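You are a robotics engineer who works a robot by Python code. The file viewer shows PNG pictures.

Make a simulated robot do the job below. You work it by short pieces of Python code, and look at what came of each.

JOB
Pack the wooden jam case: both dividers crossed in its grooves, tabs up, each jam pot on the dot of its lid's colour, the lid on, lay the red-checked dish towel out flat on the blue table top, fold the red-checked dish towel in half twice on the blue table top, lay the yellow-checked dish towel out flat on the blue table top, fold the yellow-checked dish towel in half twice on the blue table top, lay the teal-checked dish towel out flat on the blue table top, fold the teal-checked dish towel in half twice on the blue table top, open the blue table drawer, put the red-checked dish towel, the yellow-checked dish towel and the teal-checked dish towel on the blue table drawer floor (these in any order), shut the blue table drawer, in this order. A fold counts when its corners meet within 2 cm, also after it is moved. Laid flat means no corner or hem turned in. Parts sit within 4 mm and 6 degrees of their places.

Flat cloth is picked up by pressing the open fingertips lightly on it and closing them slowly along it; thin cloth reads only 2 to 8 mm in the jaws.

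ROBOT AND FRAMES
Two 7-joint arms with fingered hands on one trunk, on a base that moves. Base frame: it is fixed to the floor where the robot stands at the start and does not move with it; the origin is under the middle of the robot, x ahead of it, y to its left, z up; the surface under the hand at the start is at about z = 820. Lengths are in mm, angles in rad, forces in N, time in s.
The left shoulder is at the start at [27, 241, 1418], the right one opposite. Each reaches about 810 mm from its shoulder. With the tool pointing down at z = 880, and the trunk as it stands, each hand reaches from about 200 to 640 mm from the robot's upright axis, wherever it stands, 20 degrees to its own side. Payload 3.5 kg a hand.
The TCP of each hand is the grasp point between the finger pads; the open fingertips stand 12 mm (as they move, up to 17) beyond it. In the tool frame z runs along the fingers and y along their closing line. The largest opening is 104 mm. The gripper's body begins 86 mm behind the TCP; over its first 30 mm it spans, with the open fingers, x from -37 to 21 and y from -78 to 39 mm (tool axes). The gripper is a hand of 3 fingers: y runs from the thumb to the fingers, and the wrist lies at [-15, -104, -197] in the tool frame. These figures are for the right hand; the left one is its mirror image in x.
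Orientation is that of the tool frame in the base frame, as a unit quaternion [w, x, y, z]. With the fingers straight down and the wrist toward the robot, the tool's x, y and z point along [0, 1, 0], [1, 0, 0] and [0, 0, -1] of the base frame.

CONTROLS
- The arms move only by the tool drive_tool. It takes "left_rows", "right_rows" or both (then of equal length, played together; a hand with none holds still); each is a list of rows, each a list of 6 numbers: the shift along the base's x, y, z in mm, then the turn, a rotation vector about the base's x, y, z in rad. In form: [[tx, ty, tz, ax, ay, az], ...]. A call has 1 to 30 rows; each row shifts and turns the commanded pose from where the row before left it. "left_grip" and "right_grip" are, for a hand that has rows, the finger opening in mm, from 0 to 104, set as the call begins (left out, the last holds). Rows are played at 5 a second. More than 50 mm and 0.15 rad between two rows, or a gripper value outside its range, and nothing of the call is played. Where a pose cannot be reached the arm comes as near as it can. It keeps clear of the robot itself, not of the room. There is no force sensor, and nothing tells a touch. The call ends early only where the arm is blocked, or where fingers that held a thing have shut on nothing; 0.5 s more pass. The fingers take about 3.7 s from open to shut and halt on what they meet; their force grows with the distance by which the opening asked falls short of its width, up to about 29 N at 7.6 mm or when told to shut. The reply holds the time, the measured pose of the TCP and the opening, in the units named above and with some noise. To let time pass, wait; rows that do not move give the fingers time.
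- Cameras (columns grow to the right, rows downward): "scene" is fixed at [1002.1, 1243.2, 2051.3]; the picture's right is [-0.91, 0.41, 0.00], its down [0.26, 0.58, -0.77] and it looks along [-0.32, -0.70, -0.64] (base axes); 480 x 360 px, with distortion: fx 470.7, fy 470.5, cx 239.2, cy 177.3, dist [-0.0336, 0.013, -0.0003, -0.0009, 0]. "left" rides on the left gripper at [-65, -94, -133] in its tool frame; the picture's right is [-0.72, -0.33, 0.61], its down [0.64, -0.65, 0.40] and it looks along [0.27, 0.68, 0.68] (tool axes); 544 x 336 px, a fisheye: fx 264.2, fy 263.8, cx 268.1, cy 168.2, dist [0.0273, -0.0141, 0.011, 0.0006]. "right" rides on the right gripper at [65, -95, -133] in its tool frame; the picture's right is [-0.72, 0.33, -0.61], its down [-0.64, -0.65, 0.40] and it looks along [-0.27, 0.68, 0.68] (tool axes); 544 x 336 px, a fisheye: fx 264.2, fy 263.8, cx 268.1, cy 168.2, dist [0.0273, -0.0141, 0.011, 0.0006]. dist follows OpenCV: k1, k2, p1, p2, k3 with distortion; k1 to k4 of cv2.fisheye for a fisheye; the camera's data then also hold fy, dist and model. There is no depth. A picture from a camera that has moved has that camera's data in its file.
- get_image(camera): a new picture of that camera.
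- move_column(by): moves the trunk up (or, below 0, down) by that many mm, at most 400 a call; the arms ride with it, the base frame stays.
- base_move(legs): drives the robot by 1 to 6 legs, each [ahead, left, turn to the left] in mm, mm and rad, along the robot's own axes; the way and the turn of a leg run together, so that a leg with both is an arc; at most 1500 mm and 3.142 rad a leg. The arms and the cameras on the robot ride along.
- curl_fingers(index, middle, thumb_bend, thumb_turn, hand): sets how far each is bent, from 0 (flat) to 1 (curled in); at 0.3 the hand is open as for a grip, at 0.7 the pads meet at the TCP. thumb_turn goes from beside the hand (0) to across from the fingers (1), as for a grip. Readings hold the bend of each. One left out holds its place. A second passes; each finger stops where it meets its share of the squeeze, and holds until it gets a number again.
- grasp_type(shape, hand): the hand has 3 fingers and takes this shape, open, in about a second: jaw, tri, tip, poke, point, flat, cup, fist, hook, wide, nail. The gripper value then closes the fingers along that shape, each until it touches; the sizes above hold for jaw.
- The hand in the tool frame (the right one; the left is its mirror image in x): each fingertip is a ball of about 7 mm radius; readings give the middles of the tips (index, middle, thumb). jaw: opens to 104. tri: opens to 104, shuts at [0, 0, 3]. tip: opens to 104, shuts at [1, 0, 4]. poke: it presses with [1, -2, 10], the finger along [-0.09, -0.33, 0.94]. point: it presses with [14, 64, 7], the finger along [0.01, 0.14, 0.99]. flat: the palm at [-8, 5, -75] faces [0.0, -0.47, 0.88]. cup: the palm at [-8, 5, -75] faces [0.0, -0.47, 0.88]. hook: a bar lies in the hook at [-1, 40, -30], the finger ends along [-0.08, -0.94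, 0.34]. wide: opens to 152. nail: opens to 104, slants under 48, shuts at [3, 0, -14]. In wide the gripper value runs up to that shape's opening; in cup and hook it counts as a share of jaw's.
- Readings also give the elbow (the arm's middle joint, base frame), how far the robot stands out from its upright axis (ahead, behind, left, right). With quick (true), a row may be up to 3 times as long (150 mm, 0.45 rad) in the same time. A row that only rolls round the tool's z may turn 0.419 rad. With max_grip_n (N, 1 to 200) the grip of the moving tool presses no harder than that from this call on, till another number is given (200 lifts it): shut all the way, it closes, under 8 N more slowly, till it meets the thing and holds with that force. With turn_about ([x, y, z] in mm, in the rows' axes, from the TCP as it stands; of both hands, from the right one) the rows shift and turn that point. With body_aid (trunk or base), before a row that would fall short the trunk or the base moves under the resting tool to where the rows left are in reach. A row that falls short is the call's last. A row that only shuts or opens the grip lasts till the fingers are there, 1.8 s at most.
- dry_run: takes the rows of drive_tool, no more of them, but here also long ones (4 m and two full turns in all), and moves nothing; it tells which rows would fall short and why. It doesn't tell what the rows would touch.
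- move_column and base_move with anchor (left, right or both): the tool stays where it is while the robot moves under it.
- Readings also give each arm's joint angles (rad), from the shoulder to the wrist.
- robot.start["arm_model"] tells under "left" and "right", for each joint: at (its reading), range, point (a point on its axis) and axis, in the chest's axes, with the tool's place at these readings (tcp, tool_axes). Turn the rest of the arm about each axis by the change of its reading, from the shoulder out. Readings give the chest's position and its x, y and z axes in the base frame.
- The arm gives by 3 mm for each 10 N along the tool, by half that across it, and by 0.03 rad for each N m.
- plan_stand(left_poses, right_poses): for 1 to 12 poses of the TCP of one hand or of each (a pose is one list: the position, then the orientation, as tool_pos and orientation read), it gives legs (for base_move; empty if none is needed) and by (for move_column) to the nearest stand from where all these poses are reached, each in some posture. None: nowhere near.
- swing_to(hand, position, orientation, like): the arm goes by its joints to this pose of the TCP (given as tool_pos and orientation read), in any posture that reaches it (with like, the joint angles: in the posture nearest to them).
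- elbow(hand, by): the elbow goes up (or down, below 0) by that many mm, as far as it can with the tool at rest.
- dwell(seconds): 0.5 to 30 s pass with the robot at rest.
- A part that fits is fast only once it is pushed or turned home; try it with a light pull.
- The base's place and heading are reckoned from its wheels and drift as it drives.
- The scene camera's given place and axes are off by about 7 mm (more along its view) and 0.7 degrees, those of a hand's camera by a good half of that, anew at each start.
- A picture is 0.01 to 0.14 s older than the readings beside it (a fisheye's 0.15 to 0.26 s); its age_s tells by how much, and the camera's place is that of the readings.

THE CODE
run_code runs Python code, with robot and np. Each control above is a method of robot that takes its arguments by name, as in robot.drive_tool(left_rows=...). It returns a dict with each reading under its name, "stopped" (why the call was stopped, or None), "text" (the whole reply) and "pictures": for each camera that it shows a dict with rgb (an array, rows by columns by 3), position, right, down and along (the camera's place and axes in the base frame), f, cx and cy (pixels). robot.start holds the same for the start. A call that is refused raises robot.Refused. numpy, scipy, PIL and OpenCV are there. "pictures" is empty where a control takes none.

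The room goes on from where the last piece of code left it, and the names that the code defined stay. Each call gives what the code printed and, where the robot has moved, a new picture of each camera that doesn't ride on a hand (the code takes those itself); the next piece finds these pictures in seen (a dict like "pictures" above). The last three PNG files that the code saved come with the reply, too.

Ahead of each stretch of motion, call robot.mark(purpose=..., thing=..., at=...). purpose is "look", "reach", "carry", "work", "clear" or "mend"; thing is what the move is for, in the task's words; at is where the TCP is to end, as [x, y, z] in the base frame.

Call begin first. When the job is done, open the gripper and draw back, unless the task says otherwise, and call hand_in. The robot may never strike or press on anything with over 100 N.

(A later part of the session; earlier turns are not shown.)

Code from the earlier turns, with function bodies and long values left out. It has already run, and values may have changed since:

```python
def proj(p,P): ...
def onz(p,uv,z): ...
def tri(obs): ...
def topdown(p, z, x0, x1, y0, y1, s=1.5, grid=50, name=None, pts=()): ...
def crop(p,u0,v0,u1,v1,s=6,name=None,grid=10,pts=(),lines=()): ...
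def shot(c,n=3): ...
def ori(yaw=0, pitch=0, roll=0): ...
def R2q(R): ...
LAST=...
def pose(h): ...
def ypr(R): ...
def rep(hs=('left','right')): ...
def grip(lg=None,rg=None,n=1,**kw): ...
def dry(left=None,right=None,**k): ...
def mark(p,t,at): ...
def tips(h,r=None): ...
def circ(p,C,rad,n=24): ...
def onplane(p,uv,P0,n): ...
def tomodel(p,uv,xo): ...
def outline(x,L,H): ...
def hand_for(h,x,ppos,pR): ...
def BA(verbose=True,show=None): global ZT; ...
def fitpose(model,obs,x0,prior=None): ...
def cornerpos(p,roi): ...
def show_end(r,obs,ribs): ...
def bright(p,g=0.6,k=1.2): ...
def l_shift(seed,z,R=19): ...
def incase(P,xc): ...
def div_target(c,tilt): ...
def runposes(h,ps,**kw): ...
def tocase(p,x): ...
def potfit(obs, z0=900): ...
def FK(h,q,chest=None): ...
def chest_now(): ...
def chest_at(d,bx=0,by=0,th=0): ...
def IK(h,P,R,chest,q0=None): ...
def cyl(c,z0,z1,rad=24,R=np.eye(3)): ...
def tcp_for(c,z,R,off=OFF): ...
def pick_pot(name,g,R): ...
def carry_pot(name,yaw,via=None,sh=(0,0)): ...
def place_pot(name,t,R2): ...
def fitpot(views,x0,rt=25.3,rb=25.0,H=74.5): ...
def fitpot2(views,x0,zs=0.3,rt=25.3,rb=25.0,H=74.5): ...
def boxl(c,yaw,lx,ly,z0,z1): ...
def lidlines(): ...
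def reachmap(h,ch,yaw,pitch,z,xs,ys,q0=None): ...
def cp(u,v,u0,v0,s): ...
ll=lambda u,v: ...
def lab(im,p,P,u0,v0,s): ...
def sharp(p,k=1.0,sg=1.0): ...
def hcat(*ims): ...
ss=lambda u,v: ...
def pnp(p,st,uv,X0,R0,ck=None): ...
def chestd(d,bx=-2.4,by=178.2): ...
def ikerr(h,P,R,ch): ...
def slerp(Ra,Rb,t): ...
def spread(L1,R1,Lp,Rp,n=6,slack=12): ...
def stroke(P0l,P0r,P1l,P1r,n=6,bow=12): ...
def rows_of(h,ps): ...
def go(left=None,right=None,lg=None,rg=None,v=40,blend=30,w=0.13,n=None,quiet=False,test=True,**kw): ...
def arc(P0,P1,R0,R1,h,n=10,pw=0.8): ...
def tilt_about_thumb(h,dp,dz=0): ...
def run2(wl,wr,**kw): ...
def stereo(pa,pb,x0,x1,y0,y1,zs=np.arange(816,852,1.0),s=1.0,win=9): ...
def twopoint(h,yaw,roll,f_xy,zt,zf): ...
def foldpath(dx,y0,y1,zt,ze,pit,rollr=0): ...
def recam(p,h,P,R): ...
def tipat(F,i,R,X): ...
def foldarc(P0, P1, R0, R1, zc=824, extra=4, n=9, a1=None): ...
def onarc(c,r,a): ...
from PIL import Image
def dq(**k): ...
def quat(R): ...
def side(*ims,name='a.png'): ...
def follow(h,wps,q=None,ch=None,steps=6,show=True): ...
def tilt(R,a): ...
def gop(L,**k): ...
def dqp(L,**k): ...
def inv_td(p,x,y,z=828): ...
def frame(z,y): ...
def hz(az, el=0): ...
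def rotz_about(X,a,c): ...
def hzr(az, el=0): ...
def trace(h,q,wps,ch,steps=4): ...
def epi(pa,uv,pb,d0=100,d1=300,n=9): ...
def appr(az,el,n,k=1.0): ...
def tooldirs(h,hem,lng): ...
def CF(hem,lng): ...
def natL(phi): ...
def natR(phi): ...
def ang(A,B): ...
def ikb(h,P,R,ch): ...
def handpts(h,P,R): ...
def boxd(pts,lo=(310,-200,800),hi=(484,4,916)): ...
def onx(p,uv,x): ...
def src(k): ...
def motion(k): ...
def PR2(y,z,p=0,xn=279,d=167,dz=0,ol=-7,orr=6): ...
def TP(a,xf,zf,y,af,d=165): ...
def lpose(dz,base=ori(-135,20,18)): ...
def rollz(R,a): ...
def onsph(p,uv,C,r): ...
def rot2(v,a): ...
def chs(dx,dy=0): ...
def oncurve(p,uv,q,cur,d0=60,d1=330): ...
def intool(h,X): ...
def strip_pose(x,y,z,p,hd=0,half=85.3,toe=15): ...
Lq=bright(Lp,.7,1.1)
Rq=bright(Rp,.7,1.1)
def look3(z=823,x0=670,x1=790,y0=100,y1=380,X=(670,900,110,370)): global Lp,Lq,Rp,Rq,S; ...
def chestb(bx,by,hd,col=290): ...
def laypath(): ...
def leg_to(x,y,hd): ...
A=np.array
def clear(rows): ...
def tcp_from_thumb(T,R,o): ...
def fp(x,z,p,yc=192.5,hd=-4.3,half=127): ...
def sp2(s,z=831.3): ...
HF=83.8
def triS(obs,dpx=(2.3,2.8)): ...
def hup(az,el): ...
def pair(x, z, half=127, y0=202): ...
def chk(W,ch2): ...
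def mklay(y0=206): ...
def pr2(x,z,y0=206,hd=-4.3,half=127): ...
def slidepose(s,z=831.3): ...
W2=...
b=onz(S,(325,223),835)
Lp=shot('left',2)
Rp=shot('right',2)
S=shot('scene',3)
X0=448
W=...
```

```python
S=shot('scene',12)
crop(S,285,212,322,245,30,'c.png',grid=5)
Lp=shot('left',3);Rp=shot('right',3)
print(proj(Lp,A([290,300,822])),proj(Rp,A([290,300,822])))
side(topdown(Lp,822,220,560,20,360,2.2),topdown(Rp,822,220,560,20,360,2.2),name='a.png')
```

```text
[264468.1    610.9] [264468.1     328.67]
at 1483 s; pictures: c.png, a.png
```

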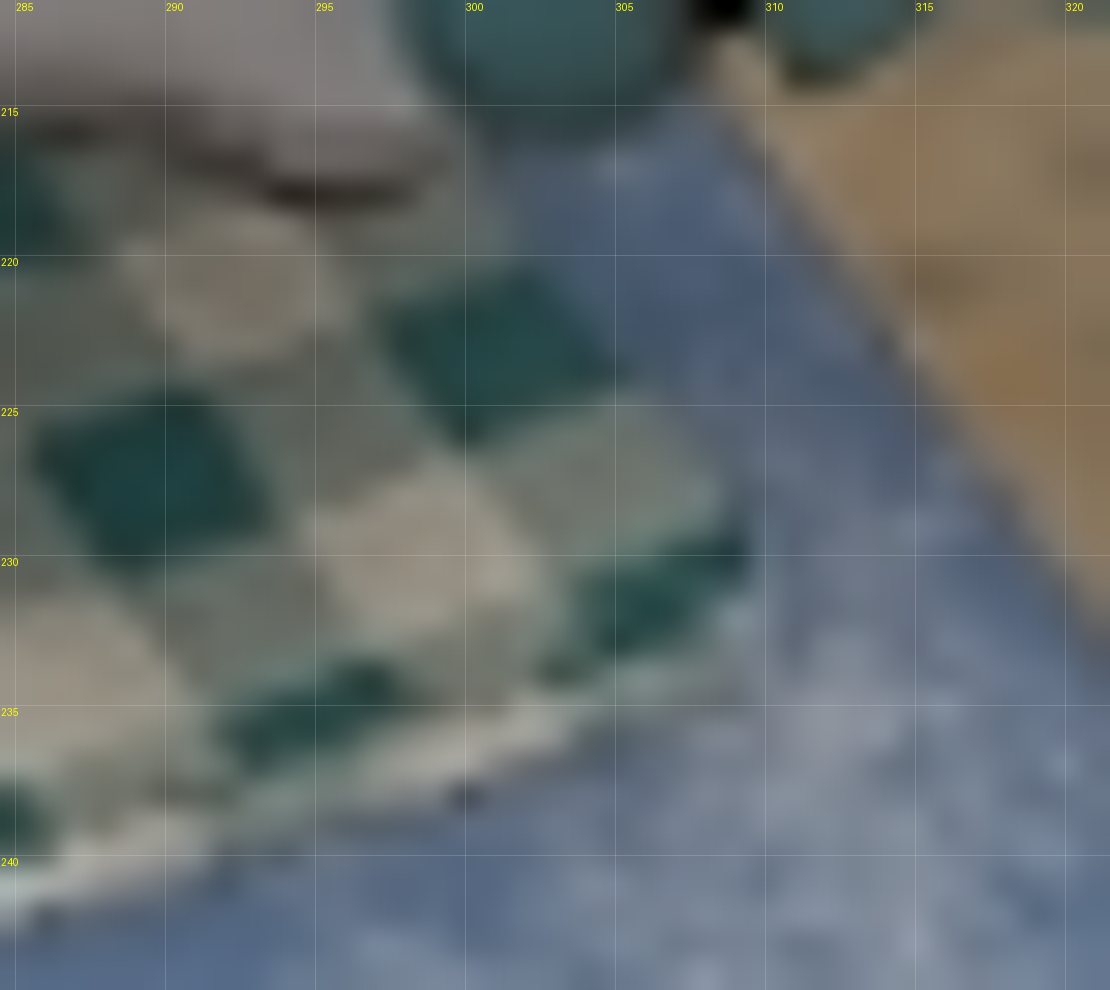

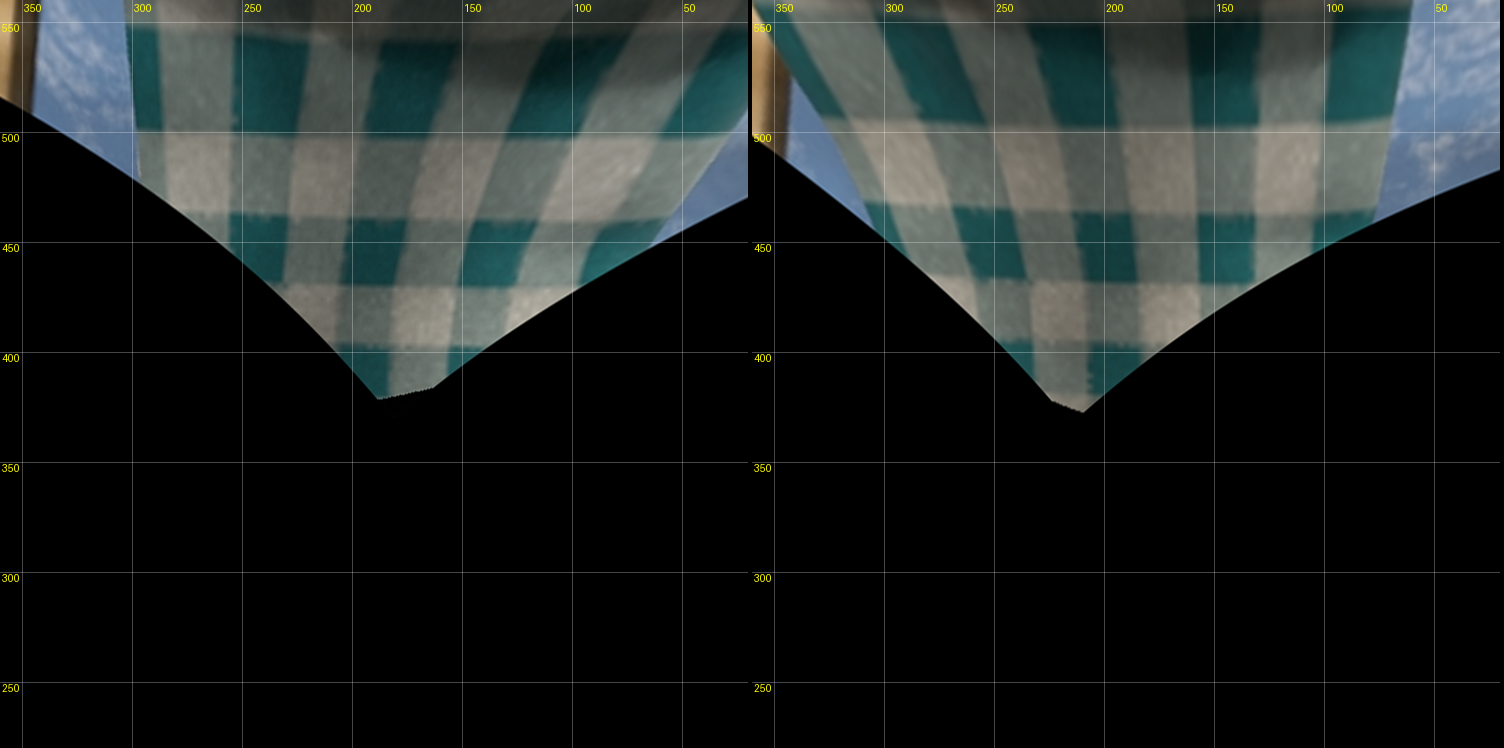

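```python
mark('work','teal-checked dish towel',W[0][1][0])
gop(W[:1],v=14)
Lp=shot('left');Rp=shot('right');S=shot('scene',8)
side(Image.fromarray(Lp['rgb']),Image.fromarray(Rp['rgb']),name='b.png')
topdown(S,823,220,560,20,360,2.5,name='c.png')
side(topdown(Lp,822,220,560,20,360,2.2),topdown(Rp,822,220,560,20,360,2.2),name='a.png')
```

```text
t 1485.1 rows 8 stopped None
left [ 453.8  277.  1014.2] [ -4.1  32.9 -14.9] w 0.0 err [-0.   0.4 -0.8] [ 0.1  0.1 -0.1] q [1.28, 0.32, -0.71, 1.33, 0.44, -0.86, 0.64] elb [50.0, 491.0, 1006.0]
right [ 442.6  109.5 1014.4] [-4.1 33.  14.9] w 0.0 err [ 0.4  0.1 -0.6] [-0.   0.  -0.1] q [1.55, 0.36, -1.25, 1.36, 0.32, -0.94, 1.28] elb [64.0, -147.0, 1069.0]
at 1485 s; pictures: scene, b.png, c.png, a.png
```

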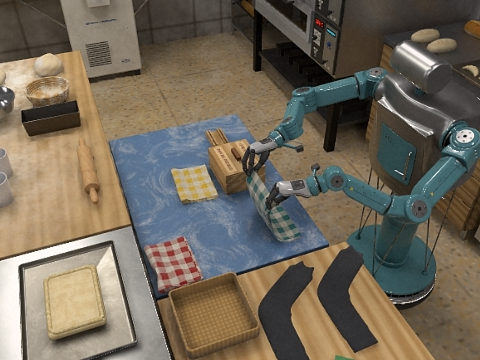

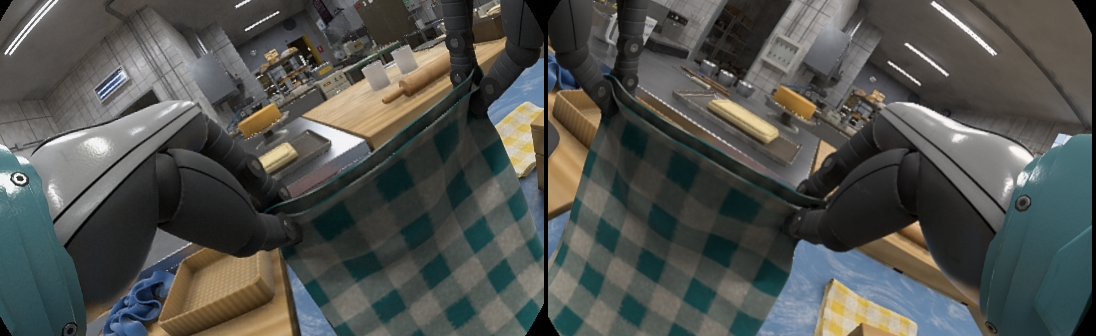

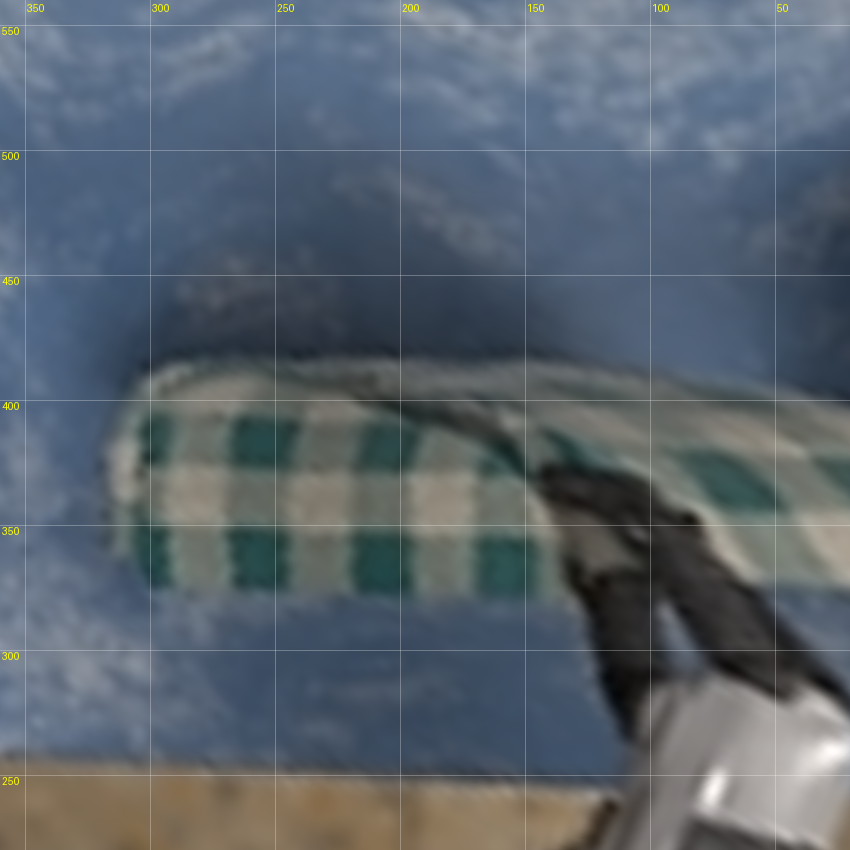

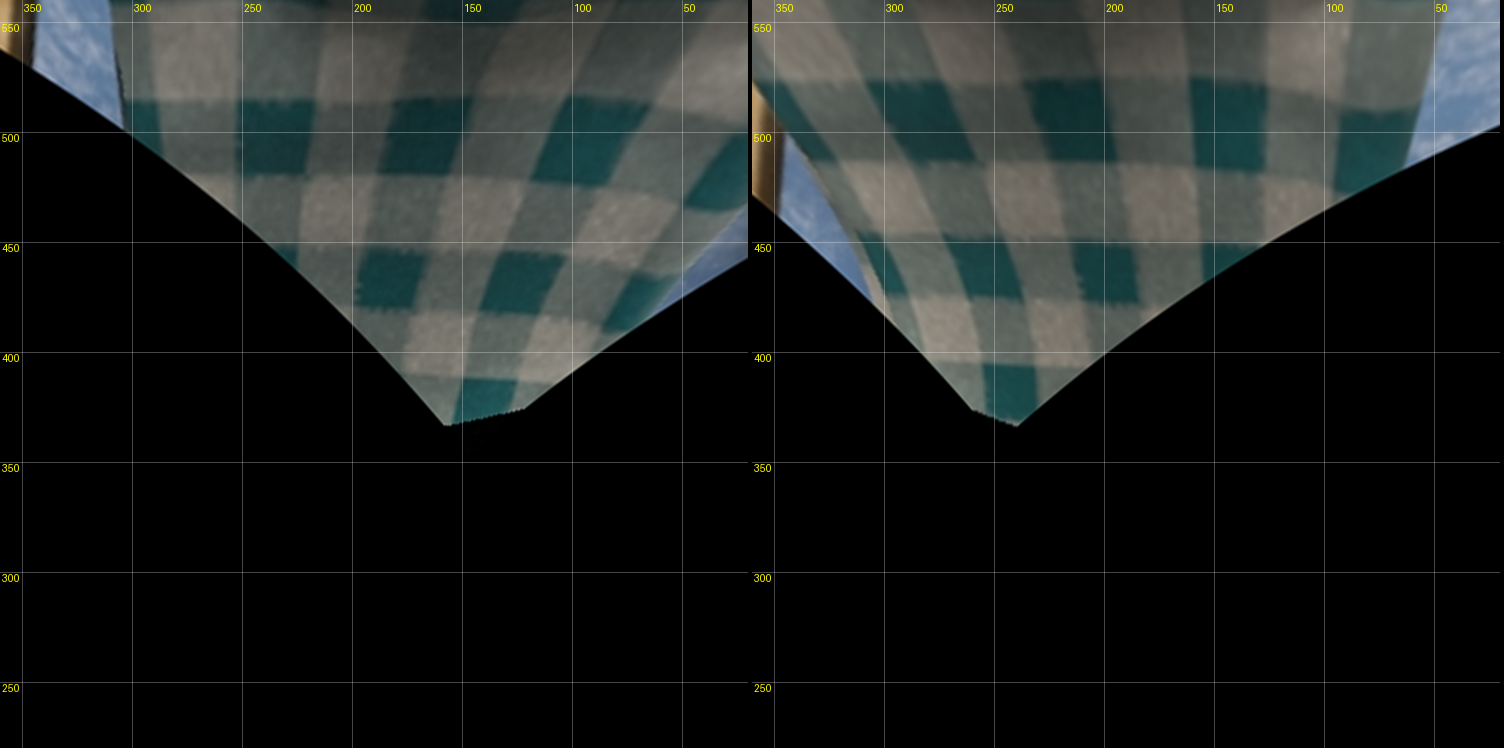

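```python
W=[strip_pose(X0+3,193,958,32,-3.5,HF),strip_pose(X0+6,193,920,31,-3.5,HF),strip_pose(X0-52,195.5,888,27,-3.5,HF),strip_pose(X0-81,197,862,25,-3,HF)]
mark('work','teal-checked dish towel',[345,115,843])
gop(W,v=14,blend=10)
look3(823,290,420,60,340,(280,520,60,350))
```

```text
t 1488.7 rows 16 stopped None
left [371.4 280.7 861.7] [ -3.   25.  -15.1] w 0.0 err [ 0.   0.  -0.3] [-0.1 -0.  -0. ] q [0.9, 0.41, -0.72, 1.6, 0.26, -0.87, 0.8] elb [-18.0, 517.0, 922.0]
right [362.6 113.5 861.5] [-3.1 25.1 15.3] w 0.0 err [-0.   0.2 -0.5] [ 0.2 -0.1  0. ] q [1.25, 0.45, -1.31, 1.59, 0.12, -0.97, 1.46] elb [27.0, -174.0, 991.0]
at 1489 s; pictures: scene, a.png, b.png
```

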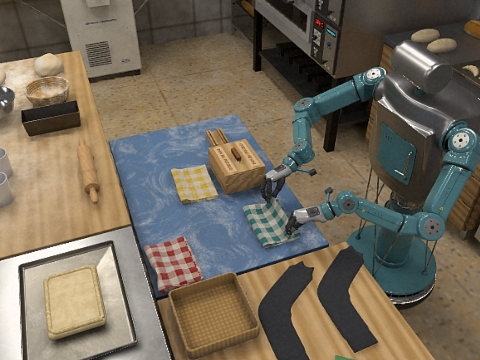

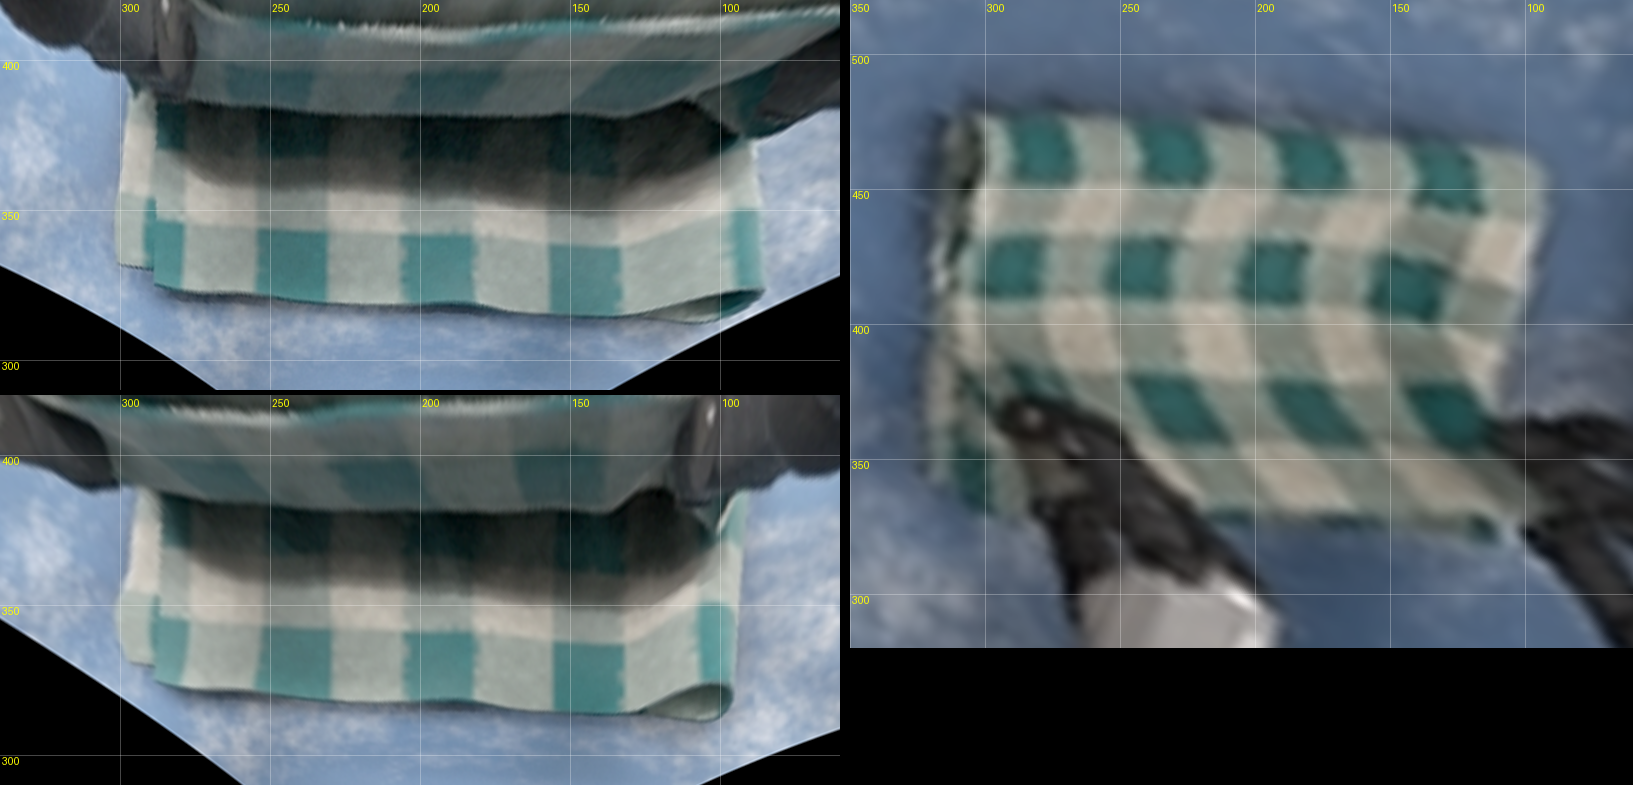

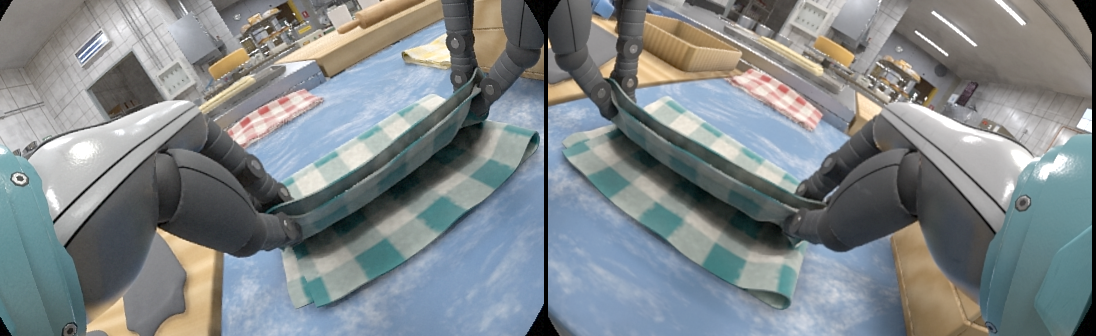

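```python
RLf=ori(-3,27,-15); RRf=ori(-3,27,15)
go(left=[(A([358,276,851.]),RLf),(A([353,274.5,843.]),RLf)],right=[(A([349,110,851.]),RRf),(A([342.5,109.5,843.5]),RRf)],v=7,blend=4)
look3(823,290,420,60,340,(280,520,60,350))
Lb=bright(Lp,0.7,1.1); Rb=bright(Rp,0.7,1.1)
side(crop(Lb,230,170,370,300,5,None),crop(Rb,0,40,140,170,5,None),name='c.png')
```

```text
t 1490.4 rows 6 stopped None
left [353.3 274.8 843.1] [ -2.9  26.8 -15.2] w 0.0 err [0.3 0.3 0.1] [-0.2  0.2 -0. ] q [0.81, 0.41, -0.71, 1.66, 0.16, -0.84, 0.84] elb [-37.0, 517.0, 904.0]
right [342.8 109.7 843. ] [-3.  27.1 15. ] w 0.0 err [ 0.3  0.2 -0.5] [-0.  -0.1  0. ] q [1.19, 0.49, -1.34, 1.66, 0.0, -0.99, 1.54] elb [15.0, -184.0, 978.0]
at 1490 s; pictures: scene, a.png, b.png, c.png
```

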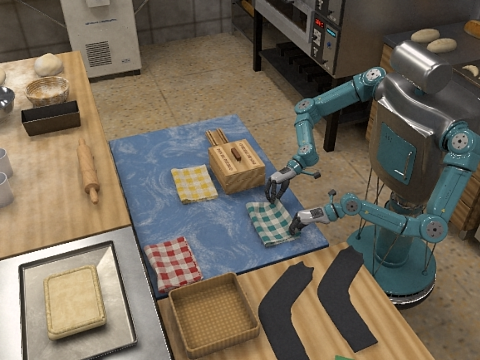

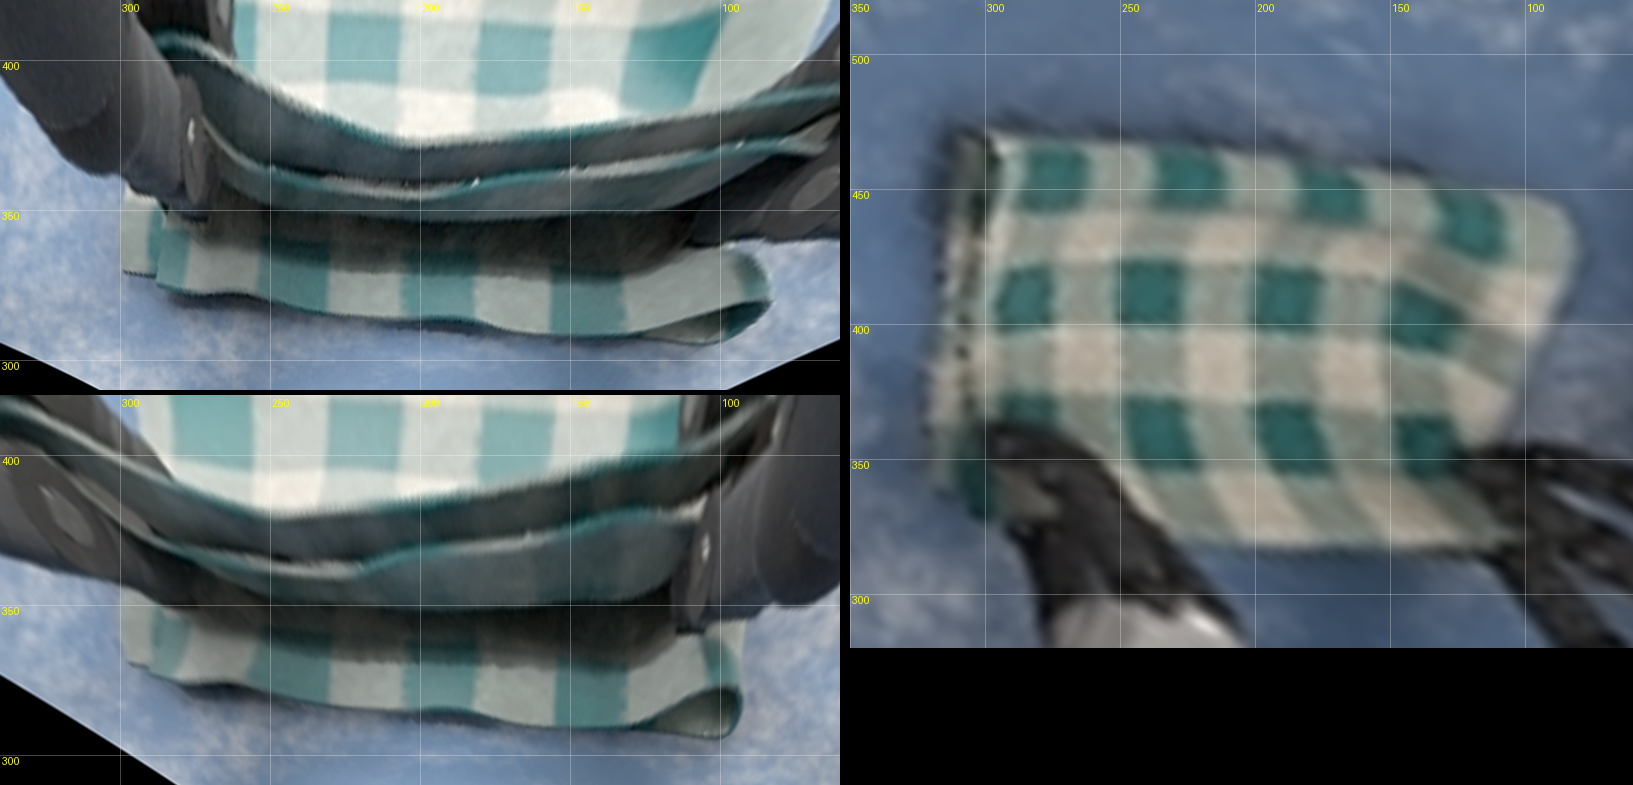

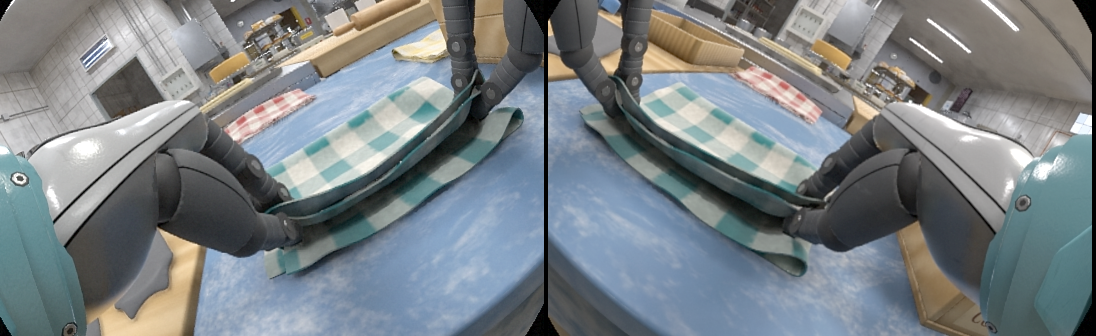

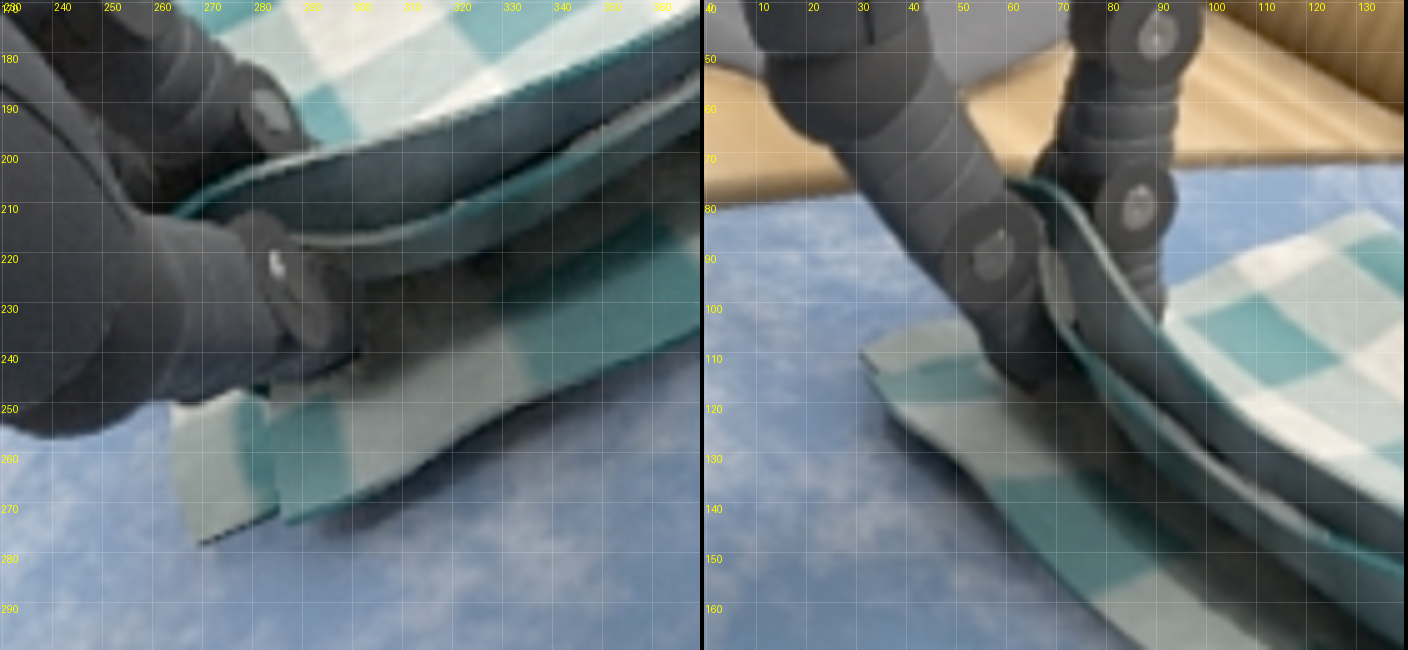

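```python
mark('clear','teal-checked dish towel',[305,108,885])
go(left=[(A([351.5,274.5,847.5]),RLf)],right=[(A([339,109.5,847.5]),RRf)],lg=22,rg=22,n=4,quiet=True)
go(left=[(A([339,277,866.]),RLf),(A([319,277,885.]),RLf)],right=[(A([326,107,866.]),RRf),(A([307,108,885.]),RRf)],v=10,blend=5)
look3(826,290,420,60,340,(280,520,60,350))
side(crop(Lq,265,240,345,336,8,None),crop(Rq,0,110,90,206,8,None),name='c.png')
```

```text
t 1494.2 rows 7 stopped None
left [319.3 277.2 884.7] [ -2.9  26.8 -15.2] w 22.1 err [ 0.3  0.2 -0.3] [-0.2  0.2 -0. ] q [0.79, 0.46, -0.68, 1.88, 0.18, -1.01, 0.86] elb [-44.0, 533.0, 906.0]
right [307.5 108.  884.8] [-2.9 27.1 14.8] w 23.9 err [ 0.5  0.  -0.2] [-0.2 -0.1  0. ] q [1.21, 0.56, -1.3, 1.89, 0.06, -1.16, 1.5] elb [11.0, -202.0, 988.0]
at 1494 s; pictures: scene, a.png, b.png, c.png
```

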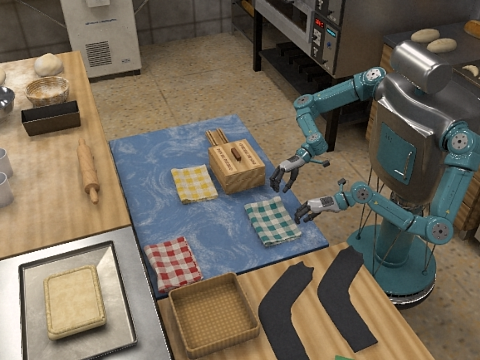

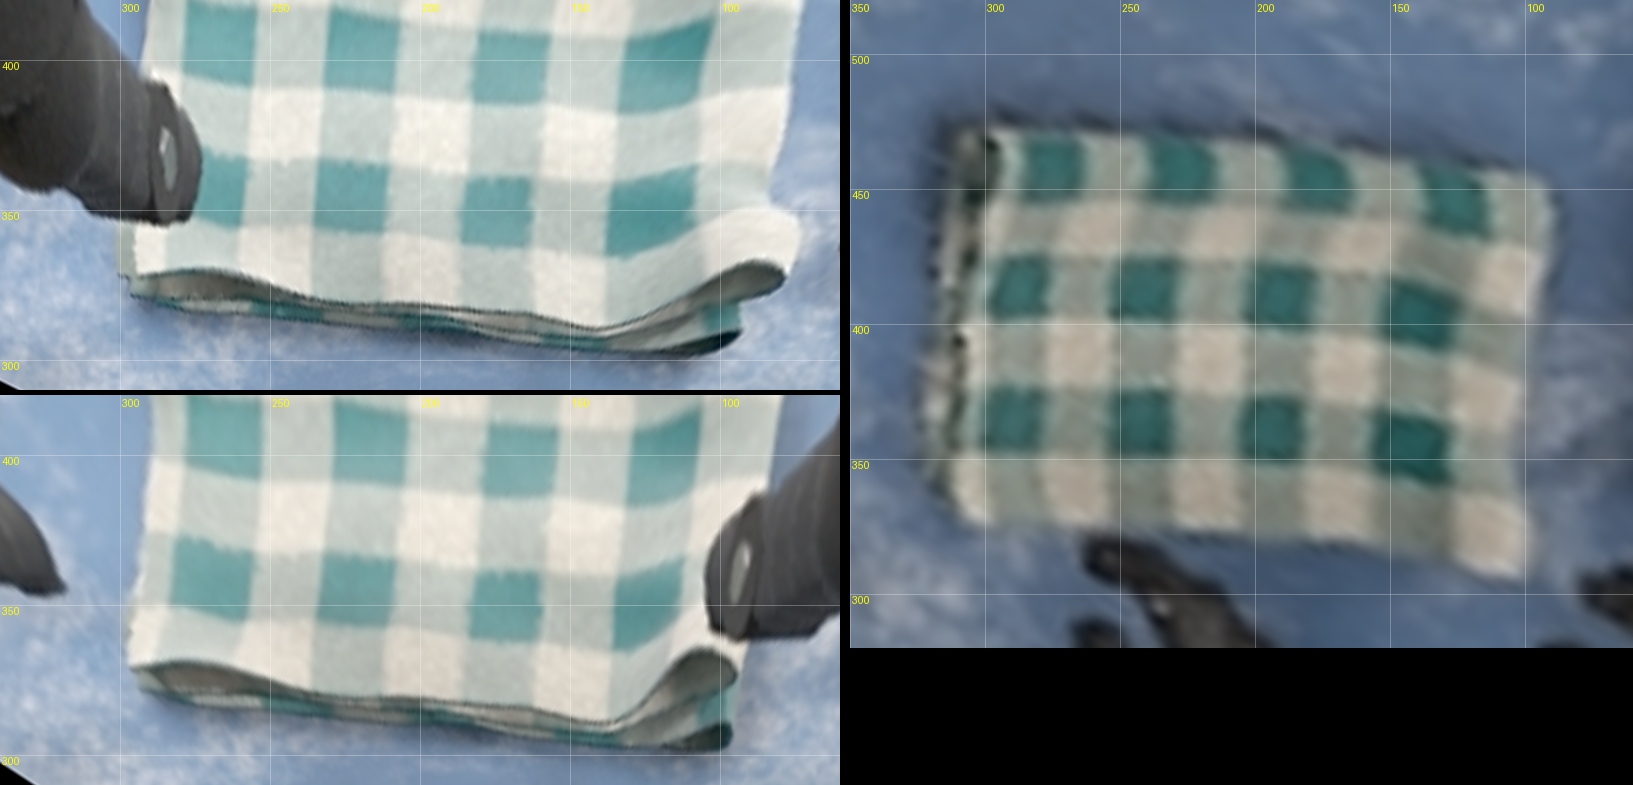

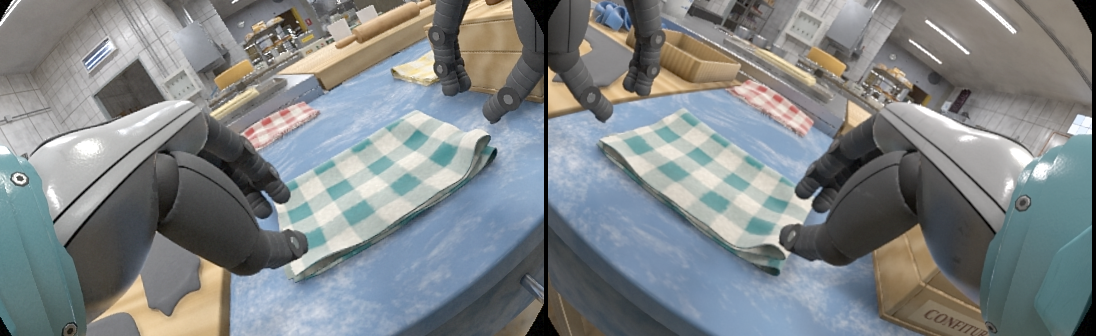

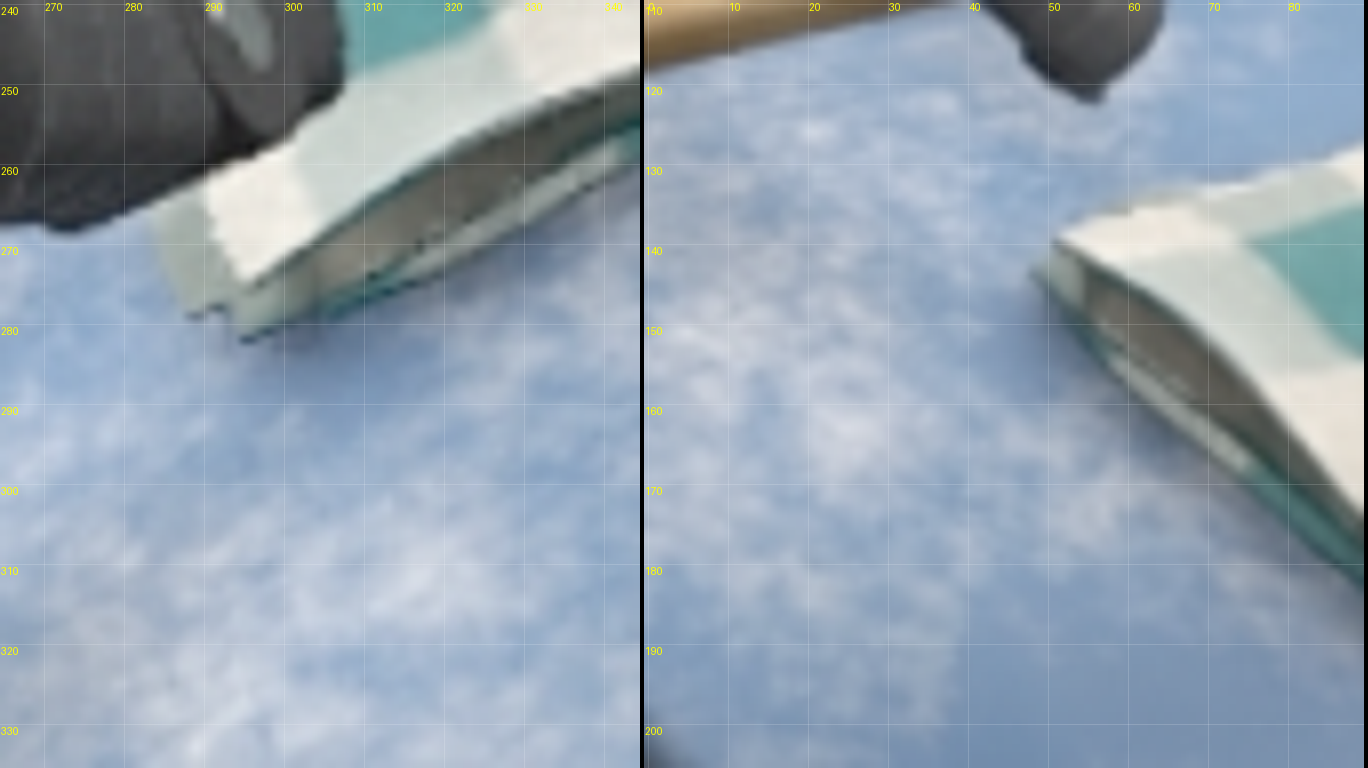

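```python
def camat(p,h,P,R):
    P0,R0=pose(h); q=dict(p)
    T=R@R0.T
    q['position']=A(P)+T@(A(p['position'])-P0)
    for k in ('right','down','along'): q[k]=T@A(p[k])
    return q
cl=camat(Lp,'left',(208.5,314.3,881.1),ori(-22.1,37.8,0.3)); cr=camat(Rp,'right',(195.9,108.9,882.4),ori(10.5,38,0))
for nm,ul,ur in (('tip check',(344.5,255.5),(61.5,105.3)),('front TL',(348,265),(67,128)),('front BL',(409,325),(29,208)),('post base',(470,171),(147,270)),('bend',(496,173),(131,288))):
    X,e=tri([(cl,ul),(cr,ur)]); print(nm,X.round(1),np.round(e,1).ravel())
c2=camat(Lp,'left',(135.8,314.5,842.2),ori(-24.2,18.1,-5))
for nm,u2,ul in (('front BL',(320,250),(409,325)),('front TL',(282,179),(348,265)),('post R base',(424,49),(521,79)),('bend R',(444,50),(541,77)),('post L base',(368,123),(470,171)),('bend L',(388,126),(496,173))):
    X,e=tri([(c2,u2),(cl,ul)]); print(nm,X.round(1),np.round(e,1).ravel())
for z in (670,680,690,700): print(z,onz(c2,(469,44),z).round(),onz(c2,(320,250),z).round())
S=shot('scene',8)
topdown(S,822,150,900,-500,450,1.6,name='t.png')
crop(S,280,60,480,340,5,'s.png')
```

```text
tip check [224.5 300.4 817. ] [-0.4 -0.4 -0.4  0.3]
front TL [255.  301.6 787.5] [-0.1 -0.1 -0.1  0.1]
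front BL [257.7 301.3 656.8] [-0.1 -0.1 -0.2  0.1]
post base [243.2 135.4 744.9] [-0.6 -0.5 -0.6  0.6]
bend [207.7 136.3 744.2] [-1.  -0.8 -1.   1. ]
front BL [245.3 303.2 672.6] [ 0.5 -0.5 -0.7  0.6]
front TL [ 70.8 312.  905.2] [-18.   -6.2  43.6  16.6]
post R base [219.9 -25.5 755.4] [ 0.1  0.1 -0.1 -0.2]
bend R [205.6 -62.1 730.8] [-0.2 -0.4  0.2  0.4]
post L base [234.3 143.2 752. ] [-0.  -0.1  0.   0.2]
bend L [194.4 150.3 757.4] [-0.  -0.2  0.   0.2]
670 [ 209. -188.  670.] [248. 304. 670.]
680 [ 201. -169.  680.] [239. 305. 680.]
690 [ 194. -150.  690.] [230. 305. 690.]
700 [ 186. -131.  700.] [221. 306. 700.]
at 1494 s; pictures: t.png, s.png
```

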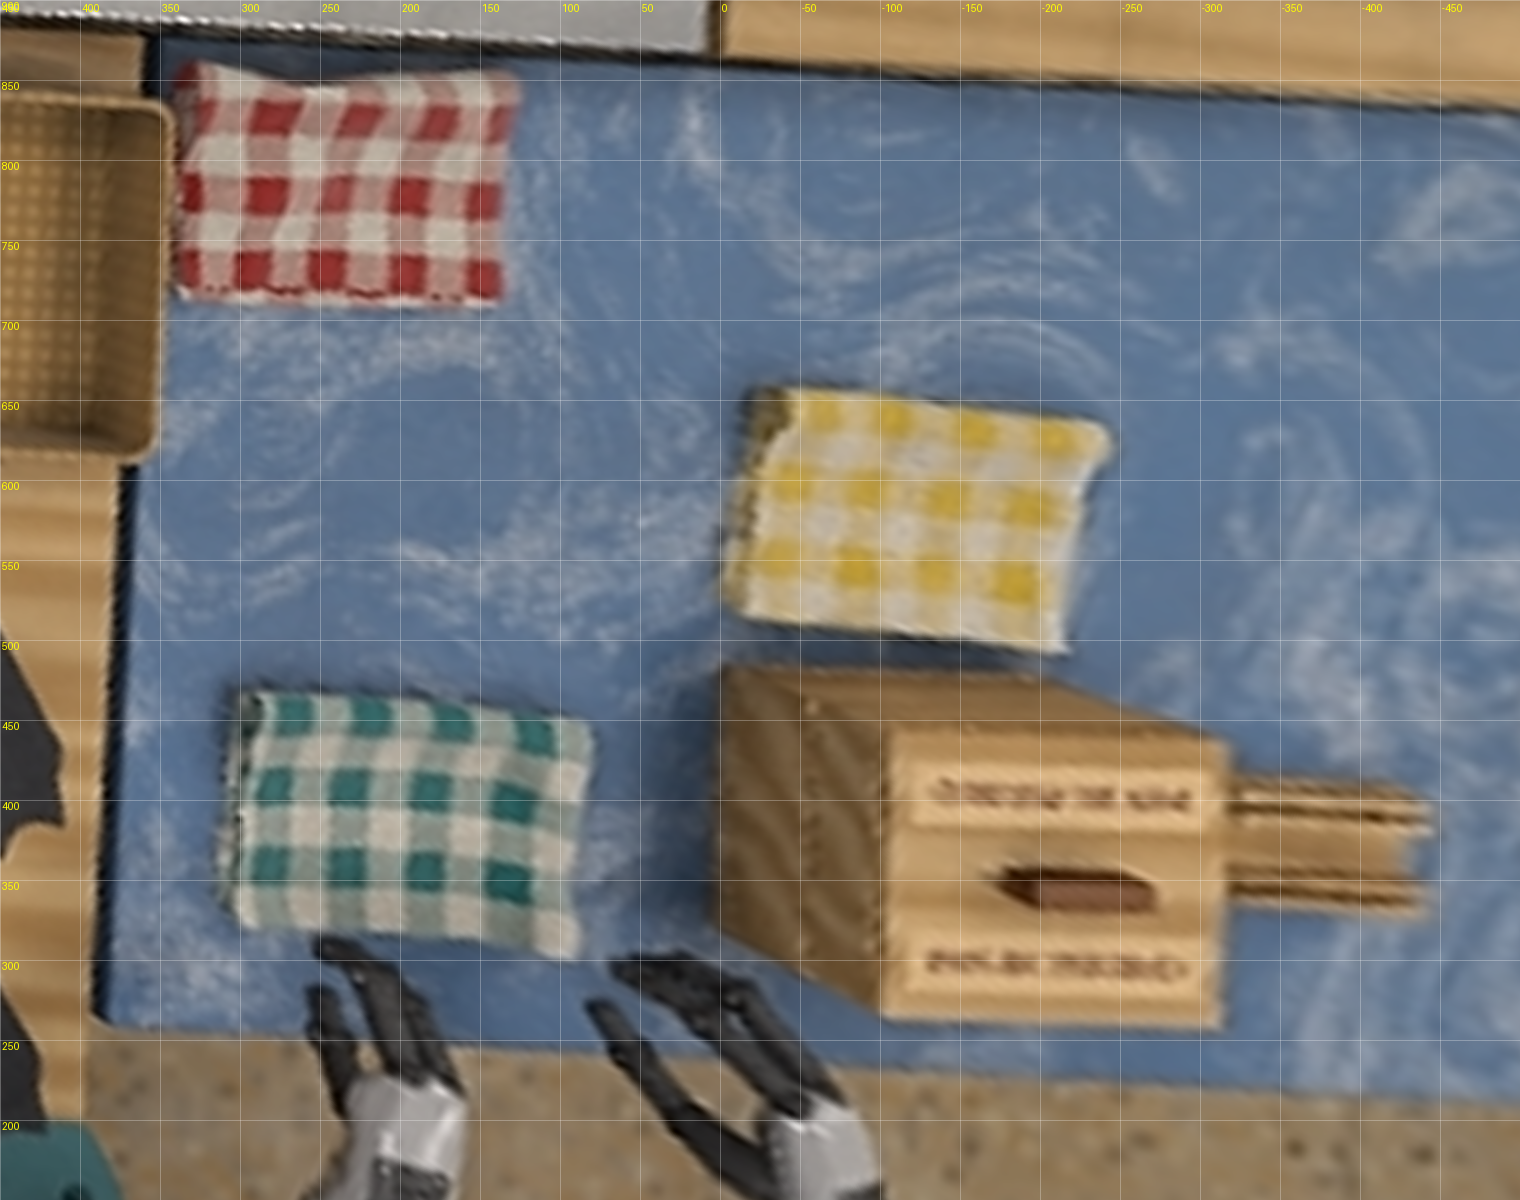

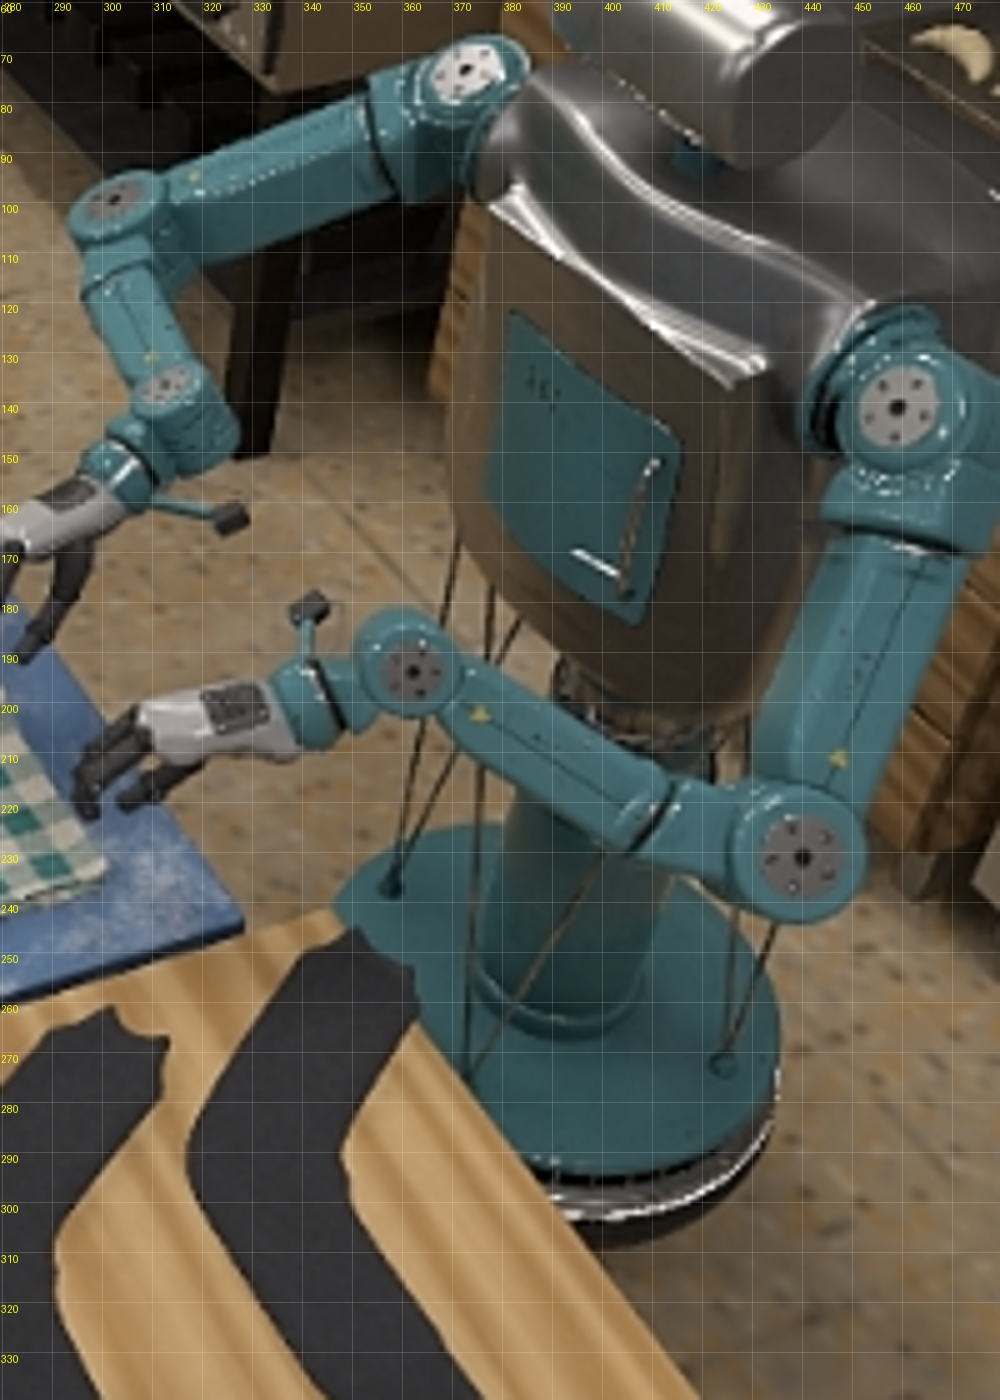

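```python
from scipy.optimize import least_squares
def sym(uR,uL,yc=175+12):
    f=lambda v: np.r_[A(proj(S,A([v[0],yc-v[2],v[1]])))-uR,A(proj(S,A([v[0],yc+v[2],v[1]])))-uL]
    s=least_squares(f,[-150,950,80]); return s.x.round(),s.fun.round(1)
print('plate top',sym((382,122),(415,146)));print('plate bot',sym((377,163),(408,185)))
print('chest top',sym((379,101),(430,134)))
print('belly bot',sym((372,167),(412,201)))
print('strut feet',sym((358,237),(373,277)))
for z in (700,750,800): print(z,onz(S,(390,190),z).round(),onz(S,(371,165),z).round())
print(robot.start.keys())
print(robot.start['text'][:3000])
```

```text
plate top (array([-142., 1050.,   92.]), array([ 0.7, -0.8, -0.6,  0.8]))
plate bot (array([-168.,  845.,   89.]), array([ 1.6, -1.8, -1.5,  1.6]))
chest top (array([-146., 1125.,  134.]), array([ 1.4, -1.9, -1.3,  1.7]))
belly bot (array([-178.,  790.,  124.]), array([ 0.9, -0.9, -0.8,  0.9]))
strut feet (array([-139.,  345.,  103.]), array([-5.7,  4.9,  5.4, -4.6]))
700 [-228.  145.  700.] [-259.  -33.  700.]
750 [-182.  186.  750.] [-212.   15.  750.]
800 [-137.  227.  800.] [-166.   63.  800.]
dict_keys(['stopped', 'text', 't', 'left_tool_pos', 'left_orientation', 'left_gripper_width', 'left_shape', 'left_bend', 'left_fingertips', 'left_joint angles', 'left_elbow', 'right_tool_pos', 'right_orientation', 'right_gripper_width', 'right_shape', 'right_bend', 'right_fingertips', 'right_joint angles', 'right_elbow', 'trunk travel left (down, up)', 'robot x, y, heading', 'stands out', 'chest position', 'chest axes', 'pictures', 'arm_model'])
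t: 0.0
left_tool_pos: [380.9, 151.6, 1150.9]
left_orientation: [0.0, 0.706, 0.708, 0.0]
left_gripper_width: 103.7
left_shape: jaw
left_bend: [0.3, 0.3, 0.3, 0.97]
left_fingertips: [[-6.5, 58.1, 2.8], [11.4, 59.0, 3.7], [-0.6, -58.8, 2.9]]
left_joint angles: [0.752, 0.7, -0.956, 2.382, 0.468, -1.799, 1.173]
left_elbow: [204.0, 417.0, 1246.0]
right_tool_pos: [412.4, -229.8, 1046.2]
right_orientation: [-0.001, 0.706, 0.708, -0.001]
right_gripper_width: 103.5
right_shape: jaw
right_bend: [0.3, 0.3, 0.3, 0.97]
right_fingertips: [[6.7, 58.1, 3.3], [-11.4, 59.8, 3.5], [0.3, -58.7, 1.7]]
right_joint angles: [0.101, 0.475, -0.312, 2.135, 0.208, -1.443, 0.499]
right_elbow: [77.0, -371.0, 1149.0]
trunk travel left (down, up): [-512.0, 242.0]
robot x, y, heading: [-0.3, -0.5, 0.004]
stands out: [490.0, 240.0, 490.0, 440.0]
chest position: [7.1, -0.0, 1418.0]
chest axes: [[0.9998, 0.0, -0.0196], [0.0, 1.0, 0.0], [0.0196, 0.0, 0.9998]]
at 1494 s; pictures: none, as the robot has not moved
```

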